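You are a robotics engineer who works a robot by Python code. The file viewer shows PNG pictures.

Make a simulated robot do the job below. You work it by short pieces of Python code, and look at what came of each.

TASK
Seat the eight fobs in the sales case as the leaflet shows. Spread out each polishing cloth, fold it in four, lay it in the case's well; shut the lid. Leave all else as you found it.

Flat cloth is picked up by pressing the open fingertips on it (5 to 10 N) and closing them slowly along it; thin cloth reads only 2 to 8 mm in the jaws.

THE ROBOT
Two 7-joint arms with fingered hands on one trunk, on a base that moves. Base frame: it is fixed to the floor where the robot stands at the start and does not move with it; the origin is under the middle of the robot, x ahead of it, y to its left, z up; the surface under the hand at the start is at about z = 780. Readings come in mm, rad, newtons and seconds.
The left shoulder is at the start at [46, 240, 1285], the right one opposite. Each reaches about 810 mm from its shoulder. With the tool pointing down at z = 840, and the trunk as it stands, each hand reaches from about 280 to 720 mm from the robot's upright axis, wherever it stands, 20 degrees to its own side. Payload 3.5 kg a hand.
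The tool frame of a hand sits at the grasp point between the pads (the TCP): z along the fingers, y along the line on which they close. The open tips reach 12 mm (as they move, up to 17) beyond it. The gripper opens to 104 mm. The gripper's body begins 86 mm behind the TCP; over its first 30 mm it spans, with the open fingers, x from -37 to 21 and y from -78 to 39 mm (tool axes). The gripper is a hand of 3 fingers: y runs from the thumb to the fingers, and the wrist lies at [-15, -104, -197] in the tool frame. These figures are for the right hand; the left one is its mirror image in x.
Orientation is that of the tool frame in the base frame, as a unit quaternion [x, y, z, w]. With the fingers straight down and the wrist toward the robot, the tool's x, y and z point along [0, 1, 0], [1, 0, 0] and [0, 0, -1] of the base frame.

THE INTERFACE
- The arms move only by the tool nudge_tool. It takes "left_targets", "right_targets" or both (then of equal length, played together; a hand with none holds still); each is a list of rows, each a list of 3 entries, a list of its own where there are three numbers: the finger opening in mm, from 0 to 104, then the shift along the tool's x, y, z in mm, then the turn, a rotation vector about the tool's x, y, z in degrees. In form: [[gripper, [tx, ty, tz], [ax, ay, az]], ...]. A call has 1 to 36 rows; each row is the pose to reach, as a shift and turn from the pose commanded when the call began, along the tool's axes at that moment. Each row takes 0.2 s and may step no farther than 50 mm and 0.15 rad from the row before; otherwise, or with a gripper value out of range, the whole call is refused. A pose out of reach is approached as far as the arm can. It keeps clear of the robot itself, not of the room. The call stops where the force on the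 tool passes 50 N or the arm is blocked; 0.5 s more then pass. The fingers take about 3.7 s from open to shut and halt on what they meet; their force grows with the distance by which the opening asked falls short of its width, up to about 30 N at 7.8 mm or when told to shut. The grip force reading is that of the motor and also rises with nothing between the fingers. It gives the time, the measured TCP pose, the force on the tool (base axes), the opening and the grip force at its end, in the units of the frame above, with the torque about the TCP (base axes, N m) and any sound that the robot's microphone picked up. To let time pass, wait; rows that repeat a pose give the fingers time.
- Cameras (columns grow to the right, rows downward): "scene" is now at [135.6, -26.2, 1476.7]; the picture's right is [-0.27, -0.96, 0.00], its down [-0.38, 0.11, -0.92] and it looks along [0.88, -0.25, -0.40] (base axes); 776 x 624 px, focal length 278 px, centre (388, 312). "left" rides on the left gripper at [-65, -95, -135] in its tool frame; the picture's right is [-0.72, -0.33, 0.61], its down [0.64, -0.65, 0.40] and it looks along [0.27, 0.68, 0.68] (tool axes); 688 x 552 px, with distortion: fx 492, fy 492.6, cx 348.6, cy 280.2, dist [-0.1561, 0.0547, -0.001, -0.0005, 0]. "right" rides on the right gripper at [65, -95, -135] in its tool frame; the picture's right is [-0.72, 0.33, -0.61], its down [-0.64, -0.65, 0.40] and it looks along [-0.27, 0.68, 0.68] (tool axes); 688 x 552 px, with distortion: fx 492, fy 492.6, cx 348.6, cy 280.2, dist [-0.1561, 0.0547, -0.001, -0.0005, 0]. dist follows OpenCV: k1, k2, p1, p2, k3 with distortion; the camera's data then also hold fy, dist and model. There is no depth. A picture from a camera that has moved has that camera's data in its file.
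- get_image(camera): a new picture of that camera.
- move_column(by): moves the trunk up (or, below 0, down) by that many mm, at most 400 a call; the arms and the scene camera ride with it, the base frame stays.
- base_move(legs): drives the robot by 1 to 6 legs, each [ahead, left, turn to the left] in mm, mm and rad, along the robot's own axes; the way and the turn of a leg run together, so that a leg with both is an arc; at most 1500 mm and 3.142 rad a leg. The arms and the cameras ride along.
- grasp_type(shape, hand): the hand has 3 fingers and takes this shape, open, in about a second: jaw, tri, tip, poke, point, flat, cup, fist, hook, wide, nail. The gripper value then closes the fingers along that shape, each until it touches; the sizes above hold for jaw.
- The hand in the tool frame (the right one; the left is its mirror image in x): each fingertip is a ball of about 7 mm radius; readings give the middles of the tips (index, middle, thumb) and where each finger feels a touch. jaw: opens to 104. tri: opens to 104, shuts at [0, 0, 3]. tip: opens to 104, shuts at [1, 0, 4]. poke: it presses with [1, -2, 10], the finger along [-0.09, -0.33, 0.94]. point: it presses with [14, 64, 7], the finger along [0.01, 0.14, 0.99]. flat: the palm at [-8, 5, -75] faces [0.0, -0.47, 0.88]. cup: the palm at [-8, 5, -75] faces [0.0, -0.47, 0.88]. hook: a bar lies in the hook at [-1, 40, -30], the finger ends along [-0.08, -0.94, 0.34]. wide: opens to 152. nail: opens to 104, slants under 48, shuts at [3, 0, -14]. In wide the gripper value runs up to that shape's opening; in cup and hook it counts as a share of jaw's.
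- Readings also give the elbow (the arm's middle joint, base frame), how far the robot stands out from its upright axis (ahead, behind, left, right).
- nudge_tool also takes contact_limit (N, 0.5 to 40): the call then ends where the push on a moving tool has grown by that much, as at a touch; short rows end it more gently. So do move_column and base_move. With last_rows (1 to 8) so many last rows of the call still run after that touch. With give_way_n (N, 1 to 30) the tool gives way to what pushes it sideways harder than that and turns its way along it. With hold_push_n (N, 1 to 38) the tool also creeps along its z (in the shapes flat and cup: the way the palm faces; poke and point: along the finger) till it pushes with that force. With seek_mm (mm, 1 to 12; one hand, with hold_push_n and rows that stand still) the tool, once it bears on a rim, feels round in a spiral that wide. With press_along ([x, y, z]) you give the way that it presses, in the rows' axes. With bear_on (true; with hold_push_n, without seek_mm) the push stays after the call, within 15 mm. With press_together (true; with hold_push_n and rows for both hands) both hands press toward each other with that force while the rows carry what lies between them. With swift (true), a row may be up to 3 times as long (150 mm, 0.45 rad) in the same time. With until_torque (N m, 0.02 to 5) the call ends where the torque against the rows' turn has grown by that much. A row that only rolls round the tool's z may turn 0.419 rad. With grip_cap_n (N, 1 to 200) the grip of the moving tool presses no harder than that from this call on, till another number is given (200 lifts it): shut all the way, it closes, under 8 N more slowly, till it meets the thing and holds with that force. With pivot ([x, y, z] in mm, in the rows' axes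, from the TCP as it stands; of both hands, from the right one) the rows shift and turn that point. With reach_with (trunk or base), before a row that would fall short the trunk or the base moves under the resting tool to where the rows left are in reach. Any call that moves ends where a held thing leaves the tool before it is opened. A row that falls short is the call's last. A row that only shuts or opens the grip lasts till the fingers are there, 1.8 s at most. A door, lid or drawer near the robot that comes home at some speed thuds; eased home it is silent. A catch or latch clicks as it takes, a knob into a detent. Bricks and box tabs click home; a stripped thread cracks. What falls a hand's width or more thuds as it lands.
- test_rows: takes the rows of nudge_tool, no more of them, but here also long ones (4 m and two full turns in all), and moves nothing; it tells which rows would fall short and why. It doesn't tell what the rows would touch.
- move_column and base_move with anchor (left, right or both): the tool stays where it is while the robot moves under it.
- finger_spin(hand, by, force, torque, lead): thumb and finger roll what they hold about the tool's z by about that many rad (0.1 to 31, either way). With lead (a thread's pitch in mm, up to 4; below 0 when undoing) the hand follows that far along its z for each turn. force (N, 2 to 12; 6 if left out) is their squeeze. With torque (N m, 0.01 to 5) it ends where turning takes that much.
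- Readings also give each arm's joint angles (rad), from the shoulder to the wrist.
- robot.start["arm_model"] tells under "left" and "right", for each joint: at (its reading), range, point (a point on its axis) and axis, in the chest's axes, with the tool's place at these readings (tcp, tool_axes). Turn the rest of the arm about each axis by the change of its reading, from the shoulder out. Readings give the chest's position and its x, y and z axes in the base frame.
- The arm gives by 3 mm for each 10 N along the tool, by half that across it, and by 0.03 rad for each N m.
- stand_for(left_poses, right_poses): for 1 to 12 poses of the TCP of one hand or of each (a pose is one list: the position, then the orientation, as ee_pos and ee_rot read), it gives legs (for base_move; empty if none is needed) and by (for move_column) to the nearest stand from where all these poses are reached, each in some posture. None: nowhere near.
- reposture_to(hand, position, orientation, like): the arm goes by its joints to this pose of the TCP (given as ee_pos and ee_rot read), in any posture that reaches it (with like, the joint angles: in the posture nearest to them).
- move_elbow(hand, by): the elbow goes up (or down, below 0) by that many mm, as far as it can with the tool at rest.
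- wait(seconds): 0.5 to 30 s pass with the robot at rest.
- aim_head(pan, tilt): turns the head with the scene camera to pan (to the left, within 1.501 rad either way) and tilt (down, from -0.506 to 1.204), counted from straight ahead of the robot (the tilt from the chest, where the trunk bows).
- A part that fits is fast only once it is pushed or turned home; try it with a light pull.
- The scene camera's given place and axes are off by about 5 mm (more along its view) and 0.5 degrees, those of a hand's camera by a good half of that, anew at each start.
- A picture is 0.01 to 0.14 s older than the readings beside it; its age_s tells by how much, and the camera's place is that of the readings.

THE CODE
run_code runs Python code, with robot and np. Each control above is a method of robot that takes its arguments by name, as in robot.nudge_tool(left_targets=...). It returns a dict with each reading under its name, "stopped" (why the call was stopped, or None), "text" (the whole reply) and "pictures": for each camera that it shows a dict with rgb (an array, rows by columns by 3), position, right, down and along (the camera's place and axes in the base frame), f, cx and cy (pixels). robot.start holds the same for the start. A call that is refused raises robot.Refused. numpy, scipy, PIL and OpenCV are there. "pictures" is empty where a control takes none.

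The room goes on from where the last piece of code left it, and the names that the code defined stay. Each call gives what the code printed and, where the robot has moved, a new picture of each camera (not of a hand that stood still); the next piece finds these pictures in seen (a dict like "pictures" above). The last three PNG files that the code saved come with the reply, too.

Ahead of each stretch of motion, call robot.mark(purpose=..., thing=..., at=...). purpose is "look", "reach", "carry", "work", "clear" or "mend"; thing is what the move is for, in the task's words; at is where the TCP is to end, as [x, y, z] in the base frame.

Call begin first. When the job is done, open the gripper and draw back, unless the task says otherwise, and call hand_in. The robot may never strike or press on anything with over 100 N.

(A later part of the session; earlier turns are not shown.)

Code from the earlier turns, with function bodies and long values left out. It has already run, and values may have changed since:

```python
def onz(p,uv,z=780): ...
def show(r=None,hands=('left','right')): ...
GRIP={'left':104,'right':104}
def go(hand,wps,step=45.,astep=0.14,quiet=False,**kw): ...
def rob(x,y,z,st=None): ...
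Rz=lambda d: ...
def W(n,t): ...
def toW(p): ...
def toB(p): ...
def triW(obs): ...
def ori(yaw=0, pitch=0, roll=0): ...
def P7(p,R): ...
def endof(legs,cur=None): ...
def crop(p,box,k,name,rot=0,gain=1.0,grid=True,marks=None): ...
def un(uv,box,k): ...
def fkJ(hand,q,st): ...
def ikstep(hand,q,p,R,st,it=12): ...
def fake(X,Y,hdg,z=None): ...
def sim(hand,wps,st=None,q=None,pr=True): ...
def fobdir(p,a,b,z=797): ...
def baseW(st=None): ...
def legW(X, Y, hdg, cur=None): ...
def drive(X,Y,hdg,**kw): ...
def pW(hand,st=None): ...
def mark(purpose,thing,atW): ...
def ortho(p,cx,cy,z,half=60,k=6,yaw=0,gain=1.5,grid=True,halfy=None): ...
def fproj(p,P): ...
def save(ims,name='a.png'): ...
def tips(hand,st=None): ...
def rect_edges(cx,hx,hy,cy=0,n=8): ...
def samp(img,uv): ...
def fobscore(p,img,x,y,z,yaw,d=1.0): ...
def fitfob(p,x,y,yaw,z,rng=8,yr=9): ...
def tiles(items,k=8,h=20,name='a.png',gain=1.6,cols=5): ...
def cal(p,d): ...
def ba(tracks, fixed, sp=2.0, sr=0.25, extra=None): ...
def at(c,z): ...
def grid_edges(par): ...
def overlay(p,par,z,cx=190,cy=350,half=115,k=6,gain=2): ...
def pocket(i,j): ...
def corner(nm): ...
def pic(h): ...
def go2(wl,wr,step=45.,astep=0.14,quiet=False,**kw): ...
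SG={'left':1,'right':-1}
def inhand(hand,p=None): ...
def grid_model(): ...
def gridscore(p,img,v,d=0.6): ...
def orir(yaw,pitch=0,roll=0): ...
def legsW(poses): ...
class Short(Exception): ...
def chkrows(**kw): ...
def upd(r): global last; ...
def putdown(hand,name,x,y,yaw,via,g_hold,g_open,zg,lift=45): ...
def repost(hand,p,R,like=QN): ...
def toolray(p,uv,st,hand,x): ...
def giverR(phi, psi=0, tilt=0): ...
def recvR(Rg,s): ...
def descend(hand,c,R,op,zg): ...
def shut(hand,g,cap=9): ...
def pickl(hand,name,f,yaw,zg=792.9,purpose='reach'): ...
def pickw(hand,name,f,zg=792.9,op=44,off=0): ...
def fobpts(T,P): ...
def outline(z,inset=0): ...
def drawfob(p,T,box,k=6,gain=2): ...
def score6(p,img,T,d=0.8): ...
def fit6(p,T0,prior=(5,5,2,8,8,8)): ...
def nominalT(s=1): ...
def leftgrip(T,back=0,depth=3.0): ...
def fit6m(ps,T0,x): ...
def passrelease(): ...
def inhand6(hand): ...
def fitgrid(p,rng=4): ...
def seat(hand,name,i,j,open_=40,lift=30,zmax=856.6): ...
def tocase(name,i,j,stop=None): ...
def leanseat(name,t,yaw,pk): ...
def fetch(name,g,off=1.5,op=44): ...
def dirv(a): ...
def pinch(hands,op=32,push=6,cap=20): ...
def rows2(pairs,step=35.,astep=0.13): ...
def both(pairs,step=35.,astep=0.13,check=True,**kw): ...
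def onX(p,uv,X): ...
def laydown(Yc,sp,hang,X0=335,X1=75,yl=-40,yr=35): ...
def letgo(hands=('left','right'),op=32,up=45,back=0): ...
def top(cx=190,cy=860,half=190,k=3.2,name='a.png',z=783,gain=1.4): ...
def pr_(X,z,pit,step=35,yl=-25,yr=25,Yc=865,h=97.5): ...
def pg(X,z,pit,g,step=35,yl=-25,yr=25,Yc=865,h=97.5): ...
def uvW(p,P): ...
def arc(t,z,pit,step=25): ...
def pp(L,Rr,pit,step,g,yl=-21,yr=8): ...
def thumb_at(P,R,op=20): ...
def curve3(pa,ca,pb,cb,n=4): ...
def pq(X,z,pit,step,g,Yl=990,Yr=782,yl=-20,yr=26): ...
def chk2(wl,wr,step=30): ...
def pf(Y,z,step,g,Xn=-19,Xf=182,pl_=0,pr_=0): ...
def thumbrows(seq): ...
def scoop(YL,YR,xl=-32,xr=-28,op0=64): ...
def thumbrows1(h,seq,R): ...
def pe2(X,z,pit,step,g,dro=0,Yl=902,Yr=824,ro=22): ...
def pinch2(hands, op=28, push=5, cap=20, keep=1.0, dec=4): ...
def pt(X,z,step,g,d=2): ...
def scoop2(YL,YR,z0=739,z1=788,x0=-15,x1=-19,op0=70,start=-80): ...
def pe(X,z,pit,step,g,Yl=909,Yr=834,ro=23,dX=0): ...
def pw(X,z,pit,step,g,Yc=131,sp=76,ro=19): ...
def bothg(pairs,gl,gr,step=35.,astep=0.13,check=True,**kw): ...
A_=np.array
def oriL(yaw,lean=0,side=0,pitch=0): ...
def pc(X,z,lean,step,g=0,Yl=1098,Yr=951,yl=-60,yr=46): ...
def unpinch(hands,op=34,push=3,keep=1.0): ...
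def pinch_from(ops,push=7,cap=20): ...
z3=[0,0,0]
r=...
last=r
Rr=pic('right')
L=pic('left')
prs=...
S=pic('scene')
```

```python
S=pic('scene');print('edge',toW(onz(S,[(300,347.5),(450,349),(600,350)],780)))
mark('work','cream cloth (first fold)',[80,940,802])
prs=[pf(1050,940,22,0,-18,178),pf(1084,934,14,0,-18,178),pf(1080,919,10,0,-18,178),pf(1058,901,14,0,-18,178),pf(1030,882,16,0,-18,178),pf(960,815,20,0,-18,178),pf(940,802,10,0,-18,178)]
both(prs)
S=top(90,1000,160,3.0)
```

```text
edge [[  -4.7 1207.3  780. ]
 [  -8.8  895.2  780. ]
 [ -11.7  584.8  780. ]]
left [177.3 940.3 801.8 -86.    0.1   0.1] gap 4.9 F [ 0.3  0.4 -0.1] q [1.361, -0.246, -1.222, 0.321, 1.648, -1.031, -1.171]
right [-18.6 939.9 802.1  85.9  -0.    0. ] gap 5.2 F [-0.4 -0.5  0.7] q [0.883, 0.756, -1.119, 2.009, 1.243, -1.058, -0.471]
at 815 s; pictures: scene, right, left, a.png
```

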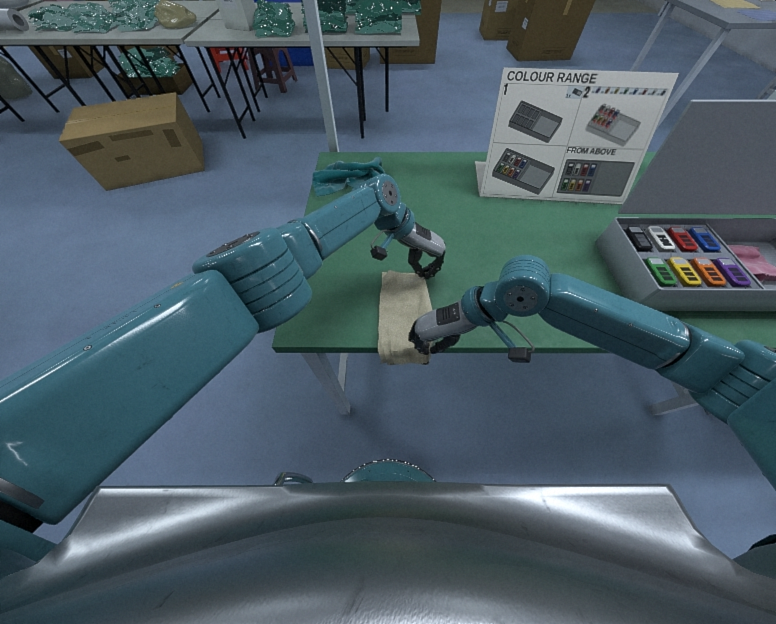

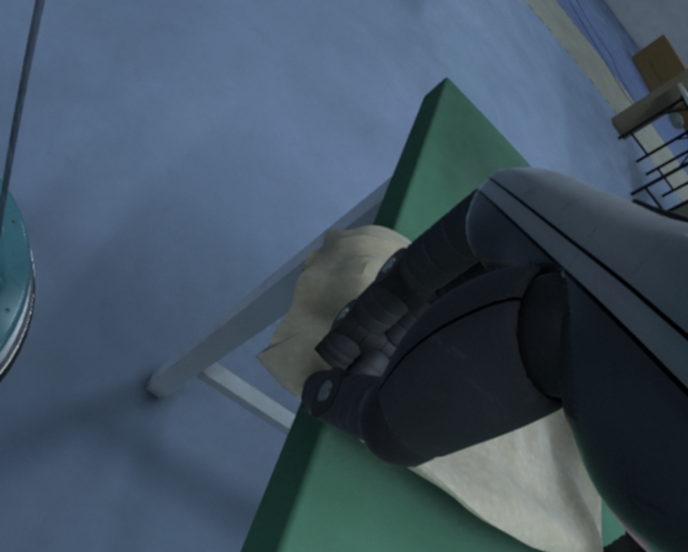

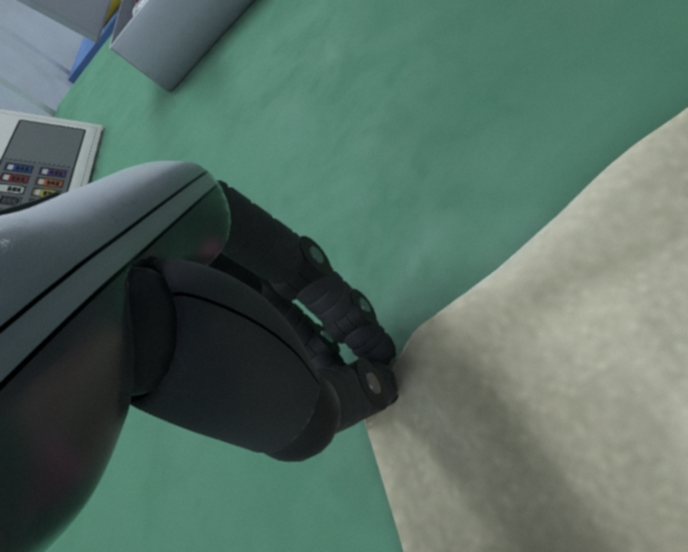

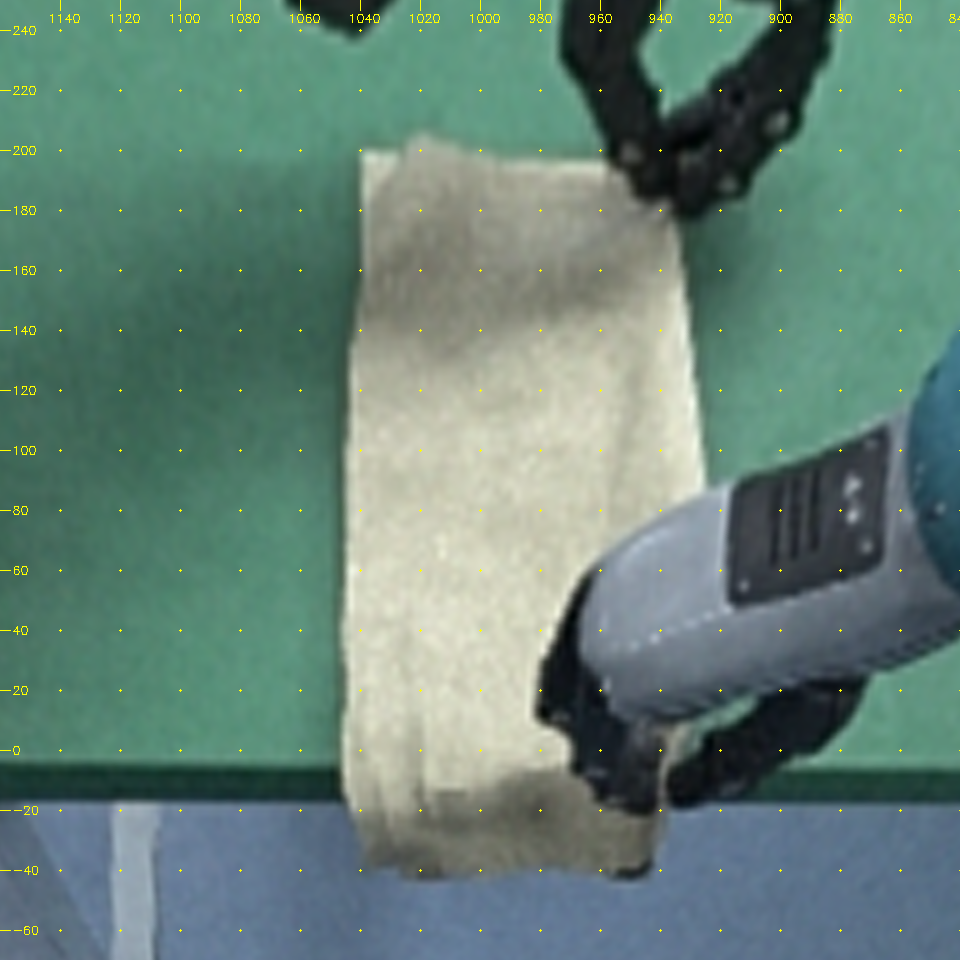

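```python
mark('clear','cream cloth',[60,985,900])
prs=[pf(936,802,10,16,-18,178),pf(930,803,10,22,-18,178),pf(922,812,10,24,-18,177),pf(922,850,20,30,-18,172),
 (A_([120,1030,905.]),ori(-45,18,-10),A_([10,915,895.]),ori(45,14,8),30,50)]
both(prs)
S=top(90,1000,160,3.0)
```

```text
Traceback (most recent call last):
  File "code206", line 4, in <module>
    both(prs)
    ~~~~^^^^^
  File "code89", line 18, in both
    if c!=['every row is in reach']: raise Short(str(c))
                                     ^^^^^^^^^^^^^^^^^^^
Short: ['left hand would fall short: row 2, 3, 4 (row 2: the arm is stretched; short by 7.0 mm and 0.0 rad; another posture of the arm reaches the last pose; with reach_with the robot looks for a place from which the rows are in reach)']
at 815 s; pictures: scene
```

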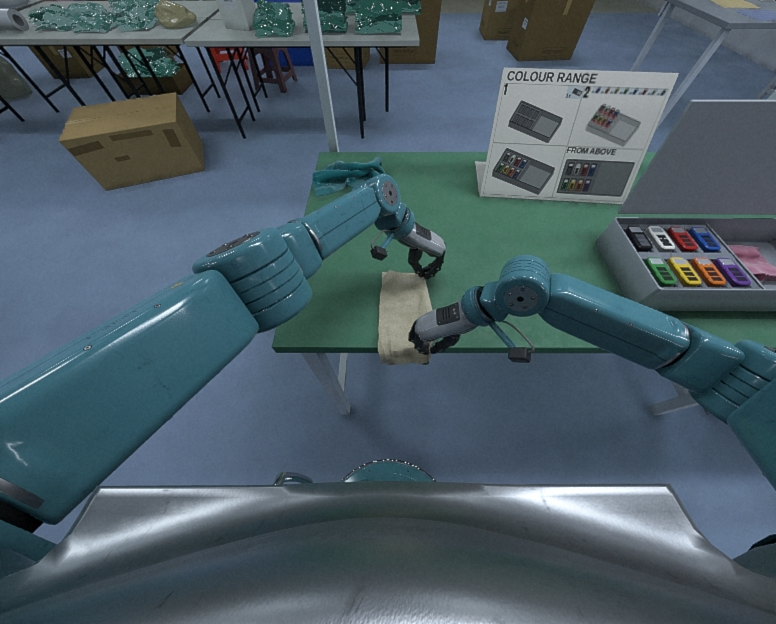

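```python
prs=[pf(937,802,10,16,-18,177,2),pf(931,803,10,22,-18,176,6),pf(924,812,10,24,-18,174,9),pf(926,850,20,30,-18,168,9),
 (A_([120,1030,905.]),ori(-45,18,-10),A_([10,915,895.]),ori(45,14,8),30,50)]
both(prs)
S=top(90,1000,160,3.0)
```

```text
left [ 120.5 1029.4  905.3  -45.2   17.9   -9.7] gap 49.0 F [ 0.2 -0.7 -0.3] q [1.393, 0.642, -1.503, 1.85, 0.892, -0.592, 0.661]
right [ 10.6 914.4 894.9  44.9  14.1   7.9] gap 49.0 F [-0.9 -0.7  0.7] q [0.696, 0.981, -0.822, 2.33, 0.904, -0.883, 0.379]
at 818 s; pictures: scene, right, left, a.png
```

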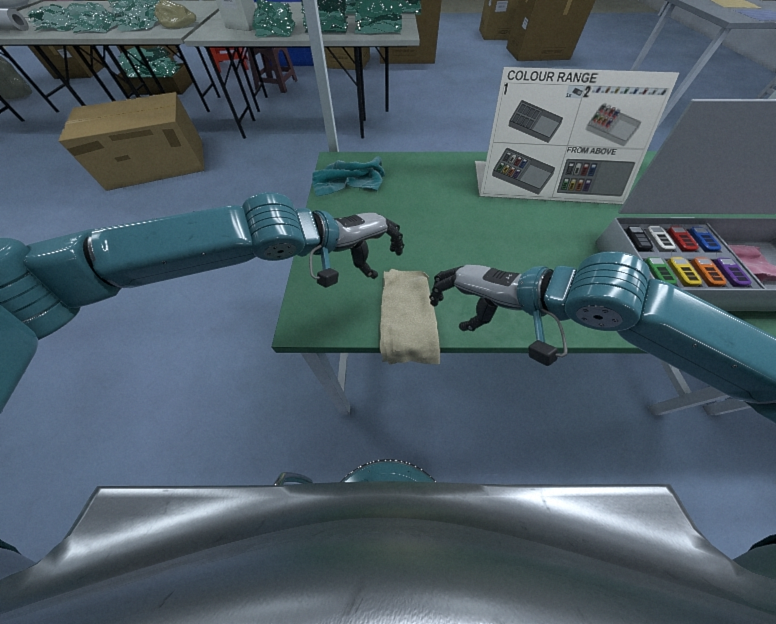

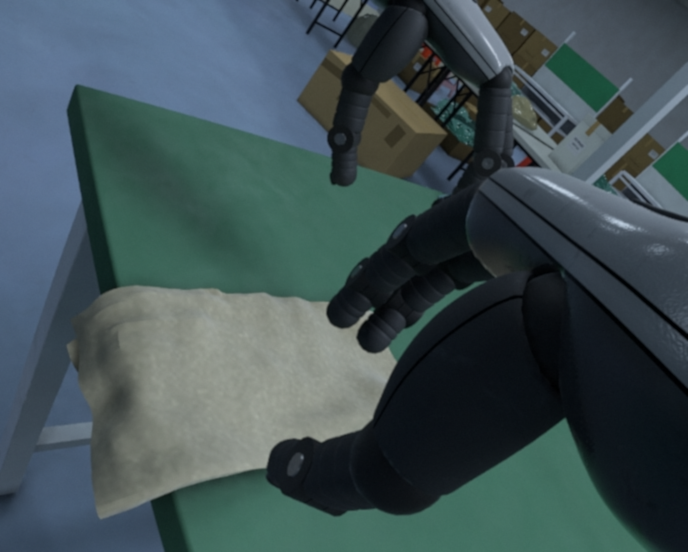

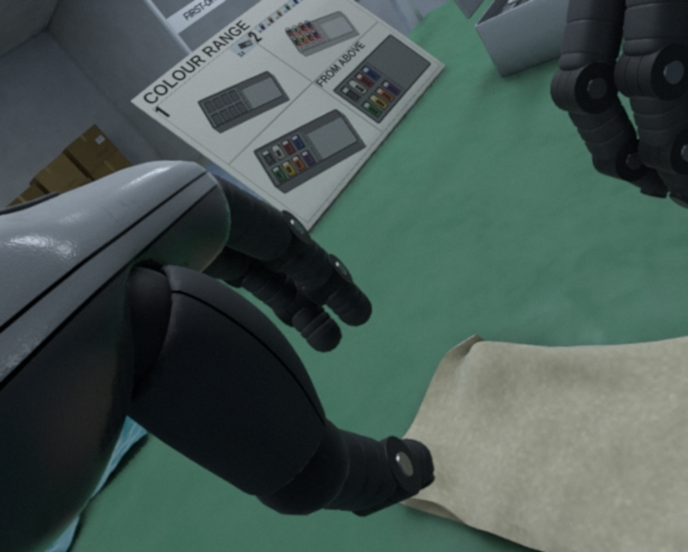

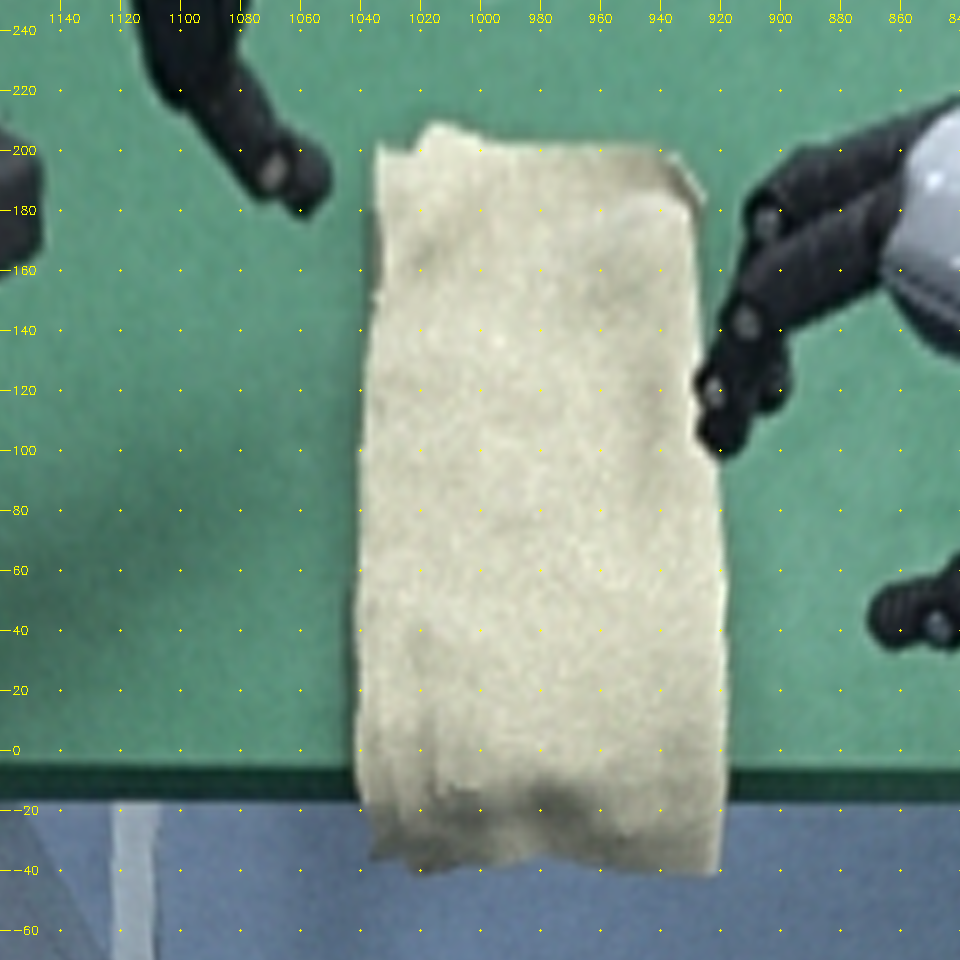

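```python
mark('reach','near end of the cream cloth',[-75,976,788])
drive(-520,980,0);print(pW('left'),pW('right'))
S=top(60,980,140,3.2)
print('edge',toW(onz(S,[(388,312)],780)))
prs=[(A_([-50,1020,860.]),ori(-12,40,-20),A_([-80,925,850.]),ori(14,38,18),30,66),pe(-78,790,56,22,70,1013,939)]
r=rows2(prs);print(len(r['left']),chkrows(left_targets=r['left'],right_targets=r['right']))
sim('left',[(toB(p[0]),p[1]) for p in prs]);sim('right',[(toB(p[2]),p[3]) for p in prs]);
```

```text
t 819.8 stopped None | base [1862.0, -479.2, -2.861] chest [1808.2, -495.7, 1167.1]
base W [-519.2  982.5   -0.2]
[  3.9 986.5 905.8 -45.2  18.   -9.6] [-105.9  871.5  895.5   45.2   14.2    7.8]
edge [-33.6 980.7 780. ]
9 ['every row is in reach']
  tcp [ -50. 1020.  860.] q [0.44, 0.65, -1.02, 2.14, -0.55, -0.7, 1.42] E [-359. 1386.  922.] W [-225. 1140.  931.] err 0 0.00
  tcp [ -78. 1013.  790.] q [0.08, 0.38, -0.9, 1.76, -1.78, -0.65, 2.19] E [-450. 1315.  875.] W [-282. 1104.  802.] err 0 0.00
  tcp [-80. 925. 850.] q [0.04, 0.49, -0.61, 2.22, -0.22, -0.55, 0.8] E [-453.  616.  889.] W [-251.  805.  930.] err 0 0.00
  tcp [-78. 939. 790.] q [-0.28, -0.17, -0.2, 1.78, -0.75, 0.33, 0.72] E [-545.  798.  884.] W [-282.  848.  802.] err 0 0.00
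at 820 s; pictures: scene, right, left, a.png
```

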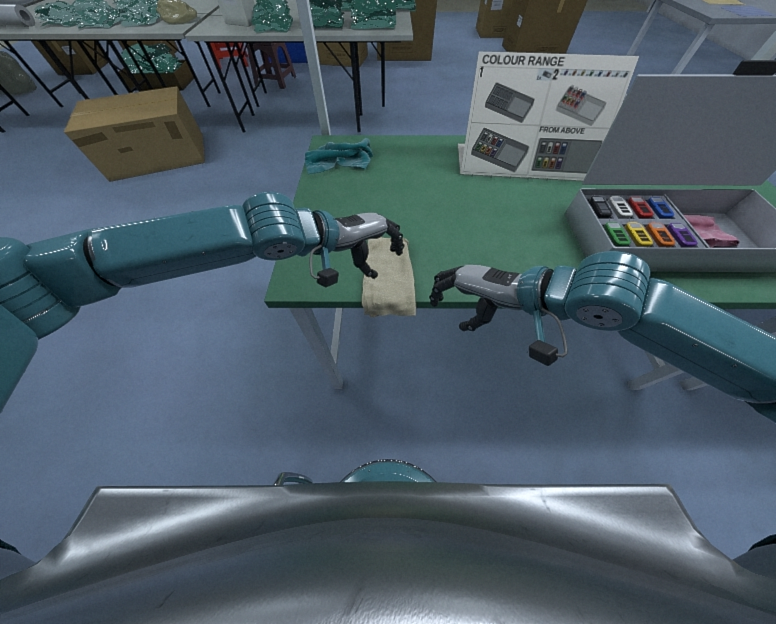

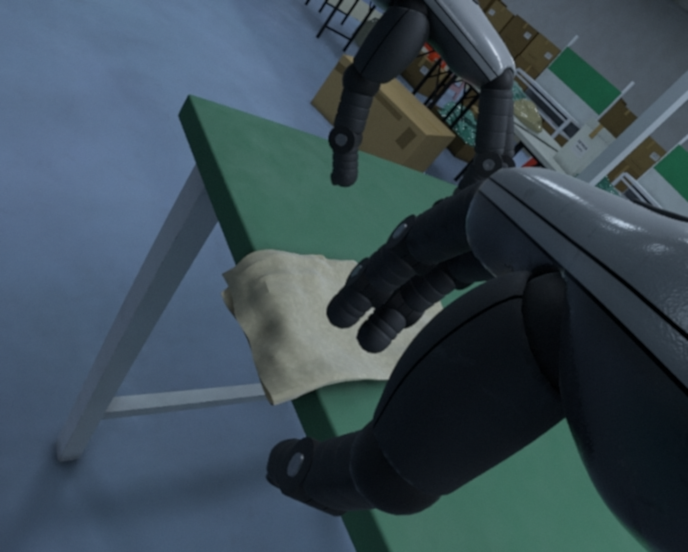

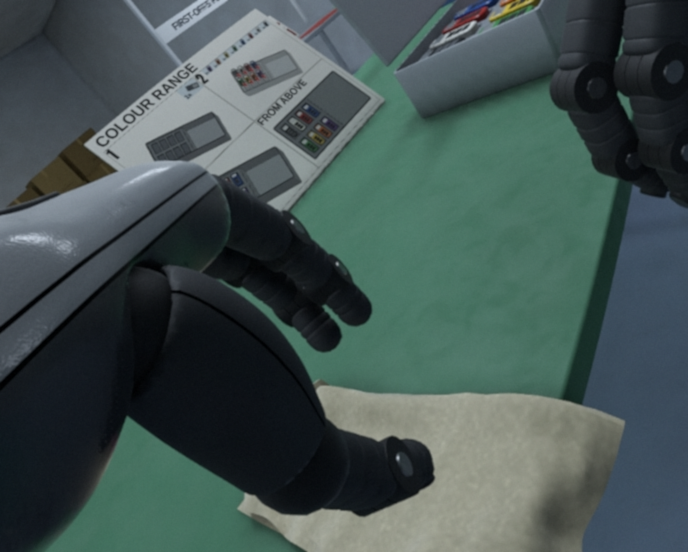

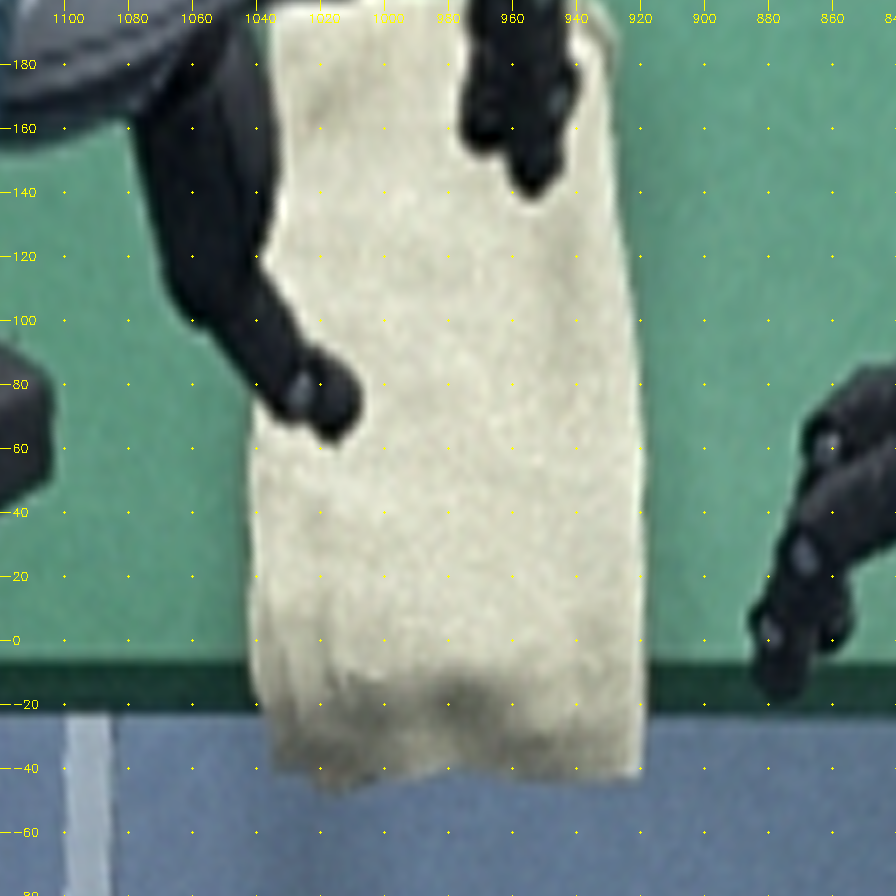

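```python
both(prs)
L=pic('left');Rr=pic('right');S=pic('scene')
crop(L,(250,150,688,552),2,'a.png',gain=1.8);crop(Rr,(0,150,438,552),2,'b.png',gain=1.8)
```

```text
left [ -77.4 1013.8  790.4   -0.5   55.9  -22.7] gap 70.0 F [ 0.  -0.6  0.5] q [0.086, 0.393, -0.909, 1.765, -1.765, -0.649, 2.185]
right [-77.4 939.2 789.8   0.1  55.7  22.9] gap 69.6 F [-0.9 -2.1  1.1] q [0.042, 0.403, -0.846, 1.784, -1.798, -0.609, 2.217]
at 824 s; pictures: scene, right, left, a.png, b.png
```

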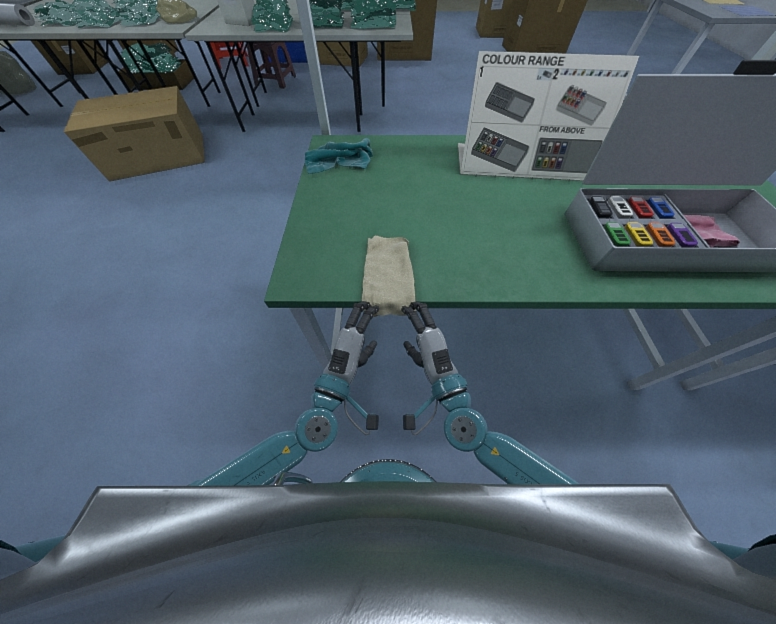

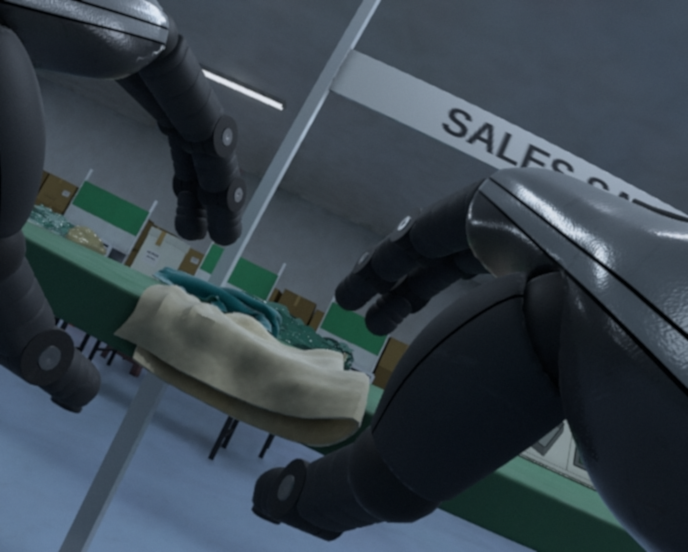

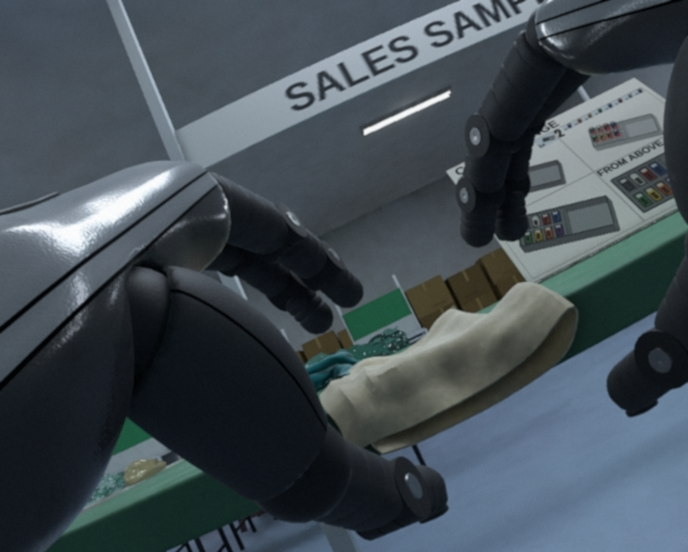

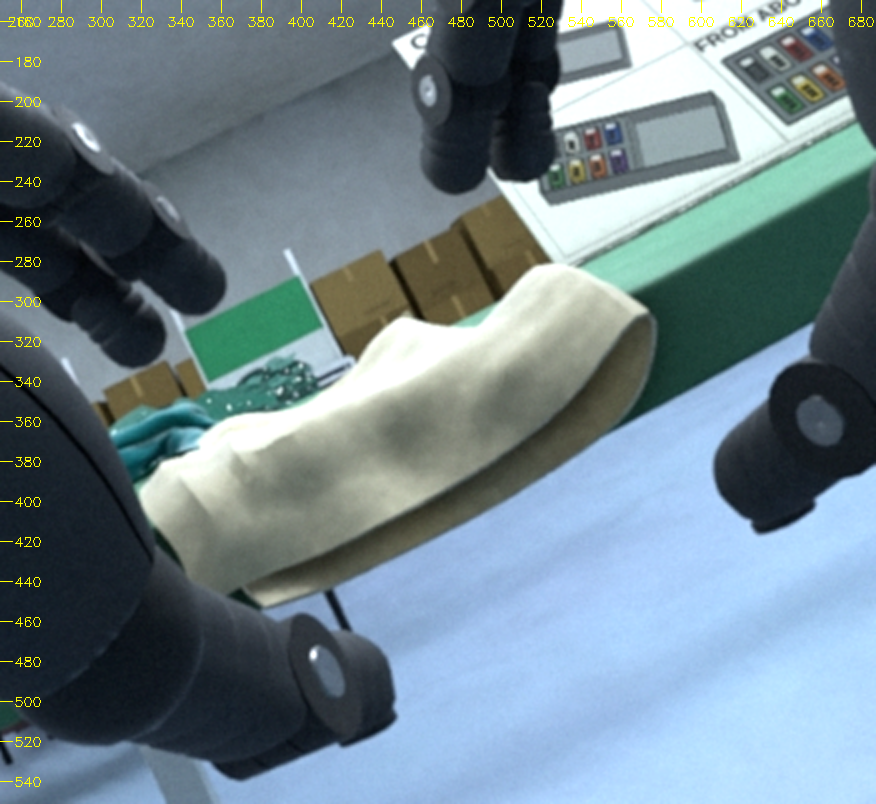

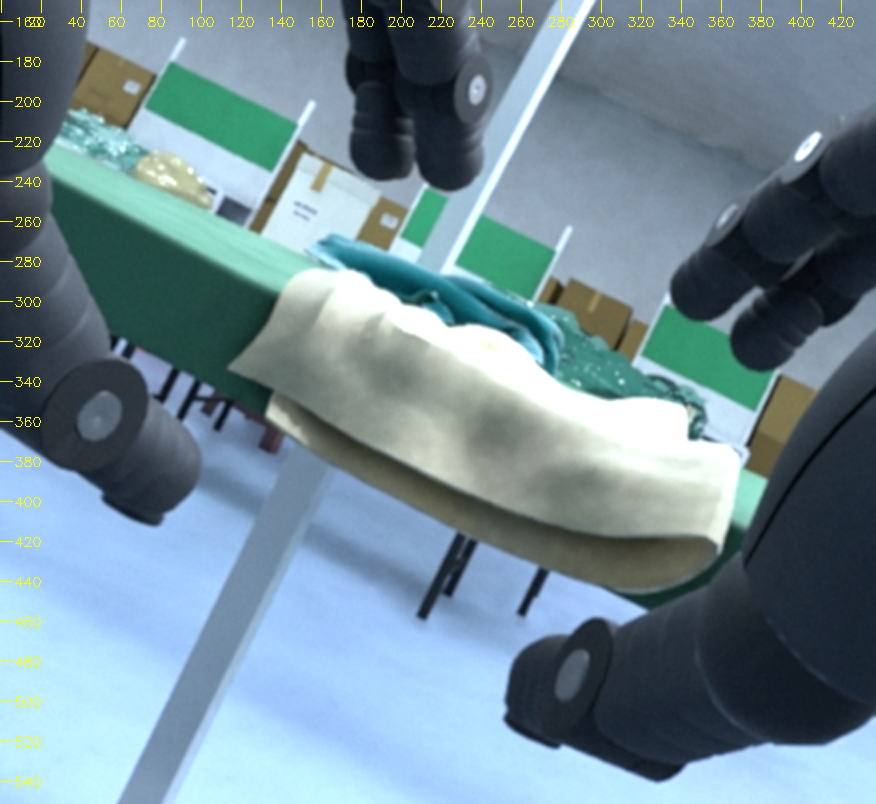

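```python
print('lower hem');curve3(L,[(374,442),(383,453),(420,443),(460,424),(500,401),(540,376),(565,354),(577,325)],Rr,[(135,346),(133,358),(160,378),(200,399),(240,419),(280,437),(320,446),(345,438),(360,424)])
print('upper hem');curve3(L,[(380,440),(420,422),(460,402),(500,380),(540,348),(560,318),(572,307)],Rr,[(114,334),(135,345),(160,358),(200,379),(240,399),(280,412),(320,418),(350,417),(360,424)])
print('edge top/bottom');curve3(L,[(600,343)],Rr,[(60,297),(130,345),(400,470)]);
for uv in [(600,262+14),(660,246)]: print(onX(L,uv,-6))
for uv in [(600,340),(650,313)]: print(onX(L,uv,-6))
```

```text
lower hem
(374, 442) [ -30. 1025.  761.] 0.0 [135. 346.]
(383, 453) [-934.  962.  921.] 0.0 [296. 441.]
(420, 443) [ -33. 1007.  753.] 1.6 [160. 378.]
(460, 424) [-85. 992. 763.] 1.6 [160. 378.]
(500, 401) [-84. 977. 764.] 0.8 [200. 399.]
(540, 376) [-136.  975.  774.] 0.0 [170. 383.]
(565, 354) [-163.  977.  781.] 0.0 [133. 357.]
(577, 325) [-34. 920. 767.] 0.0 [345. 438.]
upper hem
(380, 440) [ 193. 1036.  726.] 0.6 [200. 379.]
(420, 422) [-109. 1004.  773.] 1.1 [114. 334.]
(460, 402) [-133.  995.  777.] 1.0 [114. 334.]
(500, 380) [-99. 977. 772.] 0.7 [200. 379.]
(540, 348) [-59. 948. 769.] 0.1 [286. 413.]
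(560, 318) [-41. 929. 774.] 0.0 [335. 418.]
(572, 307) [-53. 927. 777.] 0.0 [344. 417.]
edge top/bottom
(600, 343) [-174.  975.  783.] 2.6 [130. 345.]
[ -6.  885.9 780.1]
[ -6.  847.8 779.2]
[ -6.  902.  751.6]
[ -6.  871.  751.4]
at 824 s; pictures: none, as the robot has not moved
```

```python
RO={'left':ori(0,56,-23),'right':ori(0,56,23)}
mark('reach','near end of the cream cloth',[-15,974,795])
r=scoop2(1009,937,z0=738,x0=-16.5,x1=-20,start=-78)
print(len(r['left']),r['left'][0],chkrows(left_targets=r['left'],right_targets=r['right']))
upd(robot.nudge_tool(left_targets=r['left'],right_targets=r['right'],grip_cap_n=20));GRIP['left']=GRIP['right']=0
for h in SG: print(h,pW(h),last[h+'_finger_gap'],last[h+'_grasp_force'],last[h+'_wrist_force'])
L=pic('left');Rr=pic('right');S=top(60,980,150,3.0,name='c.png')
crop(L,(250,200,620,500),2,'a.png',gain=1.8);crop(Rr,(70,200,440,500),2,'b.png',gain=1.8)
```

```text
21 [70.0, [5.794257769236444, 3.4240259756392897, 22.824085704187006], [-0.16156341149760653, 0.10776678566094293, -0.24048211049650392]] ['every row is in reach']
left [ -17.9 1010.5  795.9    0.7   56.   -23.5] 0.0 20.6 [-1.0, -0.3, -0.7]
right [-17.4 935.4 797.1   0.3  56.2  22.7] 0.0 19.9 [0.6, 2.2, 1.0]
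at 828 s; pictures: scene, right, left, c.png, a.png, b.png
```

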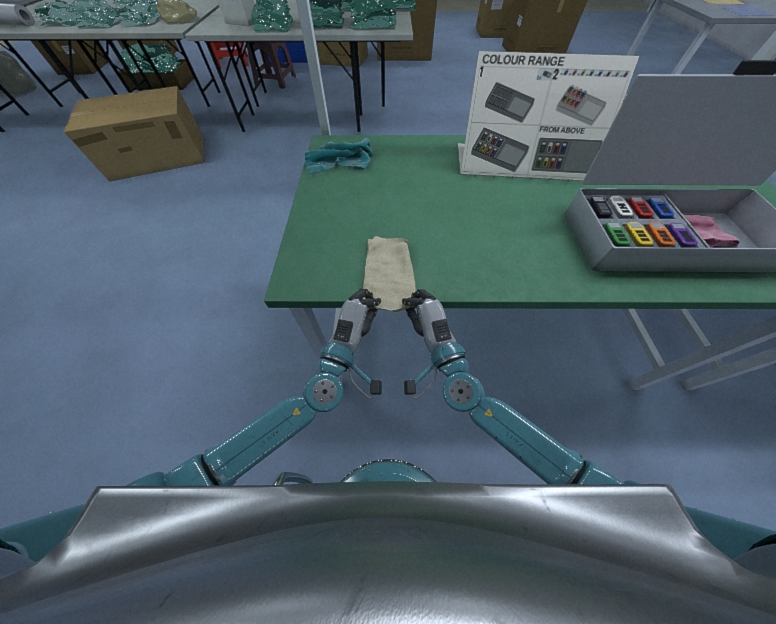

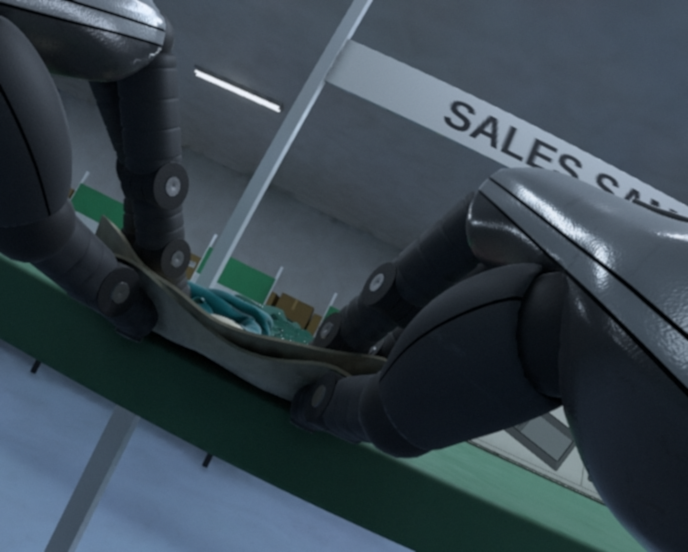

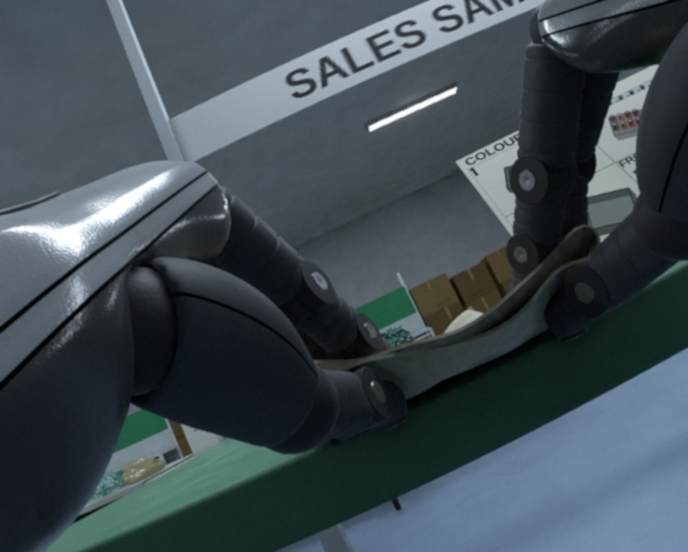

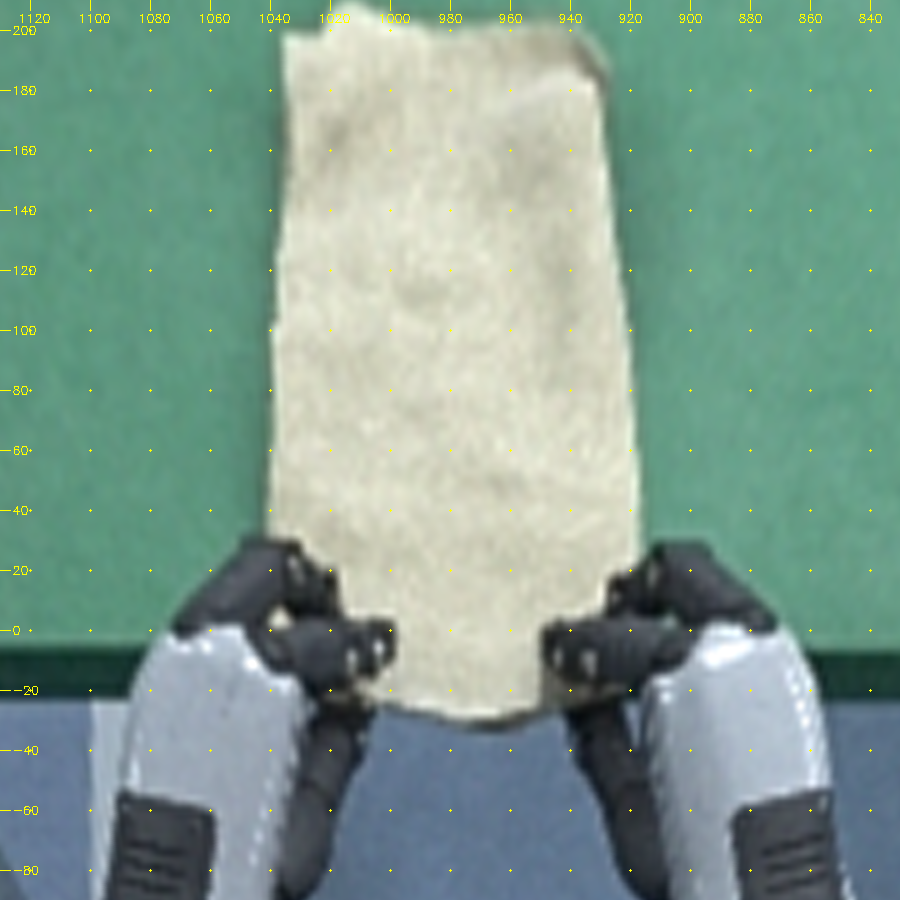

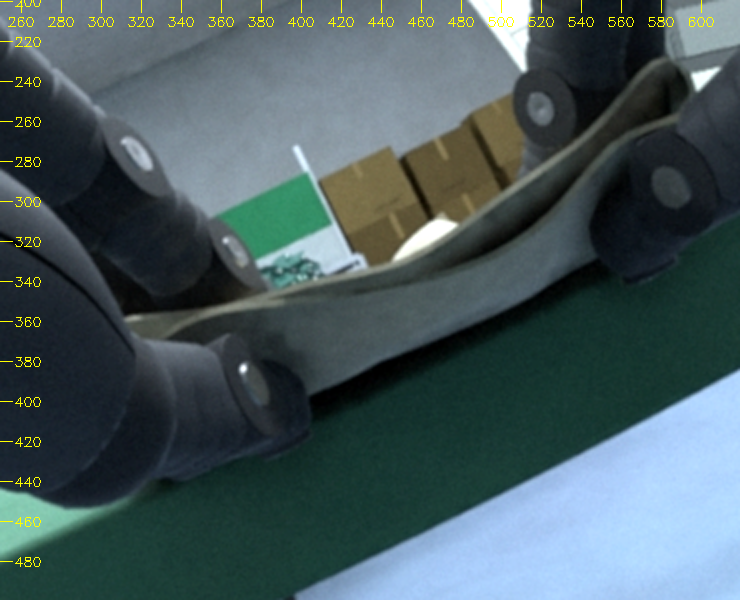

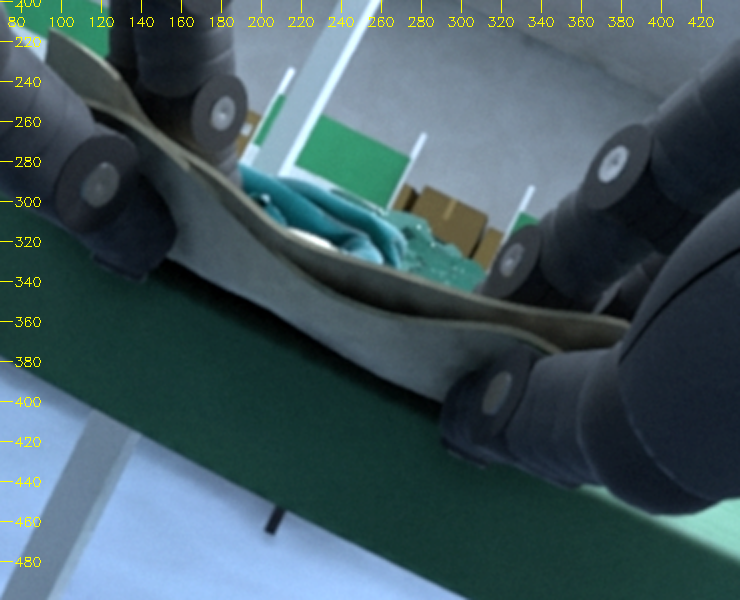

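```python
YL,YR=1011,936
def pe3(X,z,pit,step,g,dl=0,dr=0,dY=0): return (A_([X,YL+dY,z],float),ori(0,pit,-23+dl),A_([X,YR+dY,z],float),ori(0,pit,23+dr),step,g)
for dl,dr in [((0,0,0),(0,0,0)),((-5,-12,-3),(0,0,0)),((-5,-12,-3),(5,12,3))]:
    prs=[pe3(-18,807,54,12,0,dl[0],dr[0]),pe3(2,840,40,16,0,dl[1],dr[1],2),pe3(50,860,12,16,0,dl[2],dr[2],4)]
    r=rows2(prs,astep=0.1);print(dl,dr,len(r['left']),chkrows(left_targets=r['left'],right_targets=r['right']))
    sim('left',[(toB(p[0]),p[1]) for p in prs]);sim('right',[(toB(p[2]),p[3]) for p in prs])
```

```text
(0, 0, 0) (0, 0, 0) 9 ['every row is in reach']
  tcp [ -18. 1011.  807.] q [0.19, 0.32, -0.81, 1.72, -1.56, -0.51, 2.03] E [-416. 1298.  872.] W [-222. 1102.  826.] err 0 0.00
  tcp [   2. 1013.  840.] q [0.34, 0.37, -0.82, 1.92, -0.64, -0.67, 1.33] E [-374. 1314.  883.] W [-191. 1104.  907.] err 0 0.00
  tcp [  50. 1015.  860.] q [0.78, 0.37, -0.86, 1.81, 0.24, -1.1, 1.08] E [-262. 1314.  939.] W [ -89. 1106. 1010.] err 0 0.00
  tcp [-18. 936. 807.] q [0.13, 0.33, -0.72, 1.75, -1.62, -0.44, 2.08] E [-429.  663.  872.] W [-221.  845.  826.] err 0 0.00
  tcp [  2. 938. 840.] q [0.31, 0.41, -0.79, 1.95, -0.61, -0.65, 1.32] E [-379.  641.  886.] W [-191.  847.  907.] err 0 0.00
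  tcp [ 50. 940. 860.] q [0.78, 0.42, -0.85, 1.83, 0.26, -1.09, 1.09] E [-263.  641.  942.] W [ -89.  849. 1010.] err 0 0.00
(-5, -12, -3) (0, 0, 0) 10 ['every row is in reach']
  tcp [ -18. 1011.  807.] q [0.24, 0.38, -0.86, 1.7, -1.63, -0.49, 2.22] E [-403. 1316.  878.] W [-215. 1117.  821.] err 0 0.00
  tcp [   2. 1013.  840.] q [0.41, 0.51, -0.89, 1.87, -0.7, -0.46, 1.69] E [-358. 1351.  902.] W [-176. 1138.  890.] err 0 0.00
  tcp [  50. 1015.  860.] q [0.98, 0.52, -1.14, 1.81, 0.3, -0.97, 1.37] E [-235. 1352.  985.] W [ -88. 1115. 1005.] err 0 0.00
  tcp [-18. 936. 807.] q [0.13, 0.33, -0.72, 1.75, -1.62, -0.44, 2.08] E [-429.  663.  872.] W [-221.  845.  826.] err 0 0.00
  tcp [  2. 938. 840.] q [0.31, 0.41, -0.79, 1.95, -0.61, -0.65, 1.32] E [-379.  641.  886.] W [-191.  847.  907.] err 0 0.00
  tcp [ 50. 940. 860.] q [0.78, 0.42, -0.85, 1.83, 0.26, -1.09, 1.09] E [-263.  641.  942.] W [ -89.  849. 1010.] err 0 0.00
(-5, -12, -3) (5, 12, 3) 10 ['every row is in reach']
  tcp [ -18. 1011.  807.] q [0.24, 0.38, -0.86, 1.7, -1.63, -0.49, 2.22] E [-403. 1316.  878.] W [-215. 1117.  821.] err 0 0.00
  tcp [   2. 1013.  840.] q [0.41, 0.51, -0.89, 1.87, -0.7, -0.46, 1.69] E [-358. 1351.  902.] W [-176. 1138.  890.] err 0 0.00
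  tcp [  50. 1015.  860.] q [0.98, 0.52, -1.14, 1.81, 0.3, -0.97, 1.37] E [-235. 1352.  985.] W [ -88. 1115. 1005.] err 0 0.00
  tcp [-18. 936. 807.] q [0.19, 0.4, -0.78, 1.73, -1.69, -0.44, 2.28] E [-415.  643.  879.] W [-215.  830.  821.] err 0 0.00
  tcp [  2. 938. 840.] q [0.39, 0.54, -0.85, 1.88, -0.69, -0.43, 1.69] E [-364.  606.  905.] W [-176.  812.  890.] err 0 0.00
  tcp [ 50. 940. 860.] q [0.98, 0.56, -1.15, 1.82, 0.32, -0.95, 1.38] E [-237.  604.  990.] W [ -88.  840. 1005.] err 0 0.00
at 829 s; pictures: scene
```

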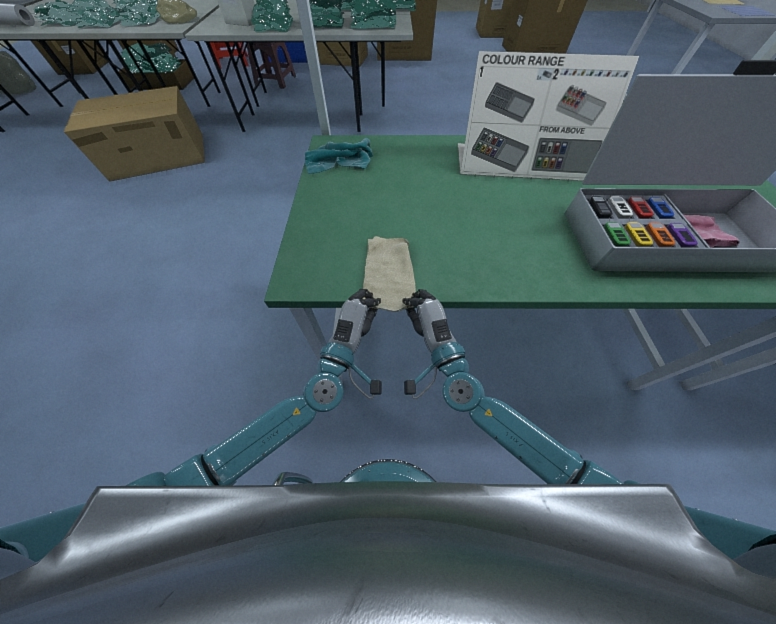

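```python
mark('work','cream cloth (second fold)',[167,978,809])
prs=[pe3(-18,807,54,12,0),pe3(2,840,40,16,0,dY=2),pe3(50,860,12,16,0,dY=4)]
both(prs,astep=0.1)
drive(-385,980,0,anchor='both');print(pW('left'),pW('right'))
S=top(90,980,140,3.2)
```

```text
left [  50.5 1014.9  860.2   -0.1   11.9  -22.8] gap 0.0 F [ 0.9 -0.7 -0.5] q [0.784, 0.375, -0.862, 1.805, 0.244, -1.103, 1.086]
right [ 49.9 939.6 860.6  -0.3  12.1  23.2] gap 0.0 F [-0.7 -1.2  0.7] q [0.768, 0.414, -0.845, 1.829, 0.26, -1.086, 1.082]
t 834.2 stopped None | base [1731.3, -516.5, -2.854] chest [1677.8, -532.7, 1167.3]
base W [-383.2  981.7    0.2]
[  51.4 1015.3  860.3   -0.3   12.   -22.9] [ 50.5 940.3 860.1   0.1  12.3  23.2]
at 834 s; pictures: scene, right, left, a.png
```

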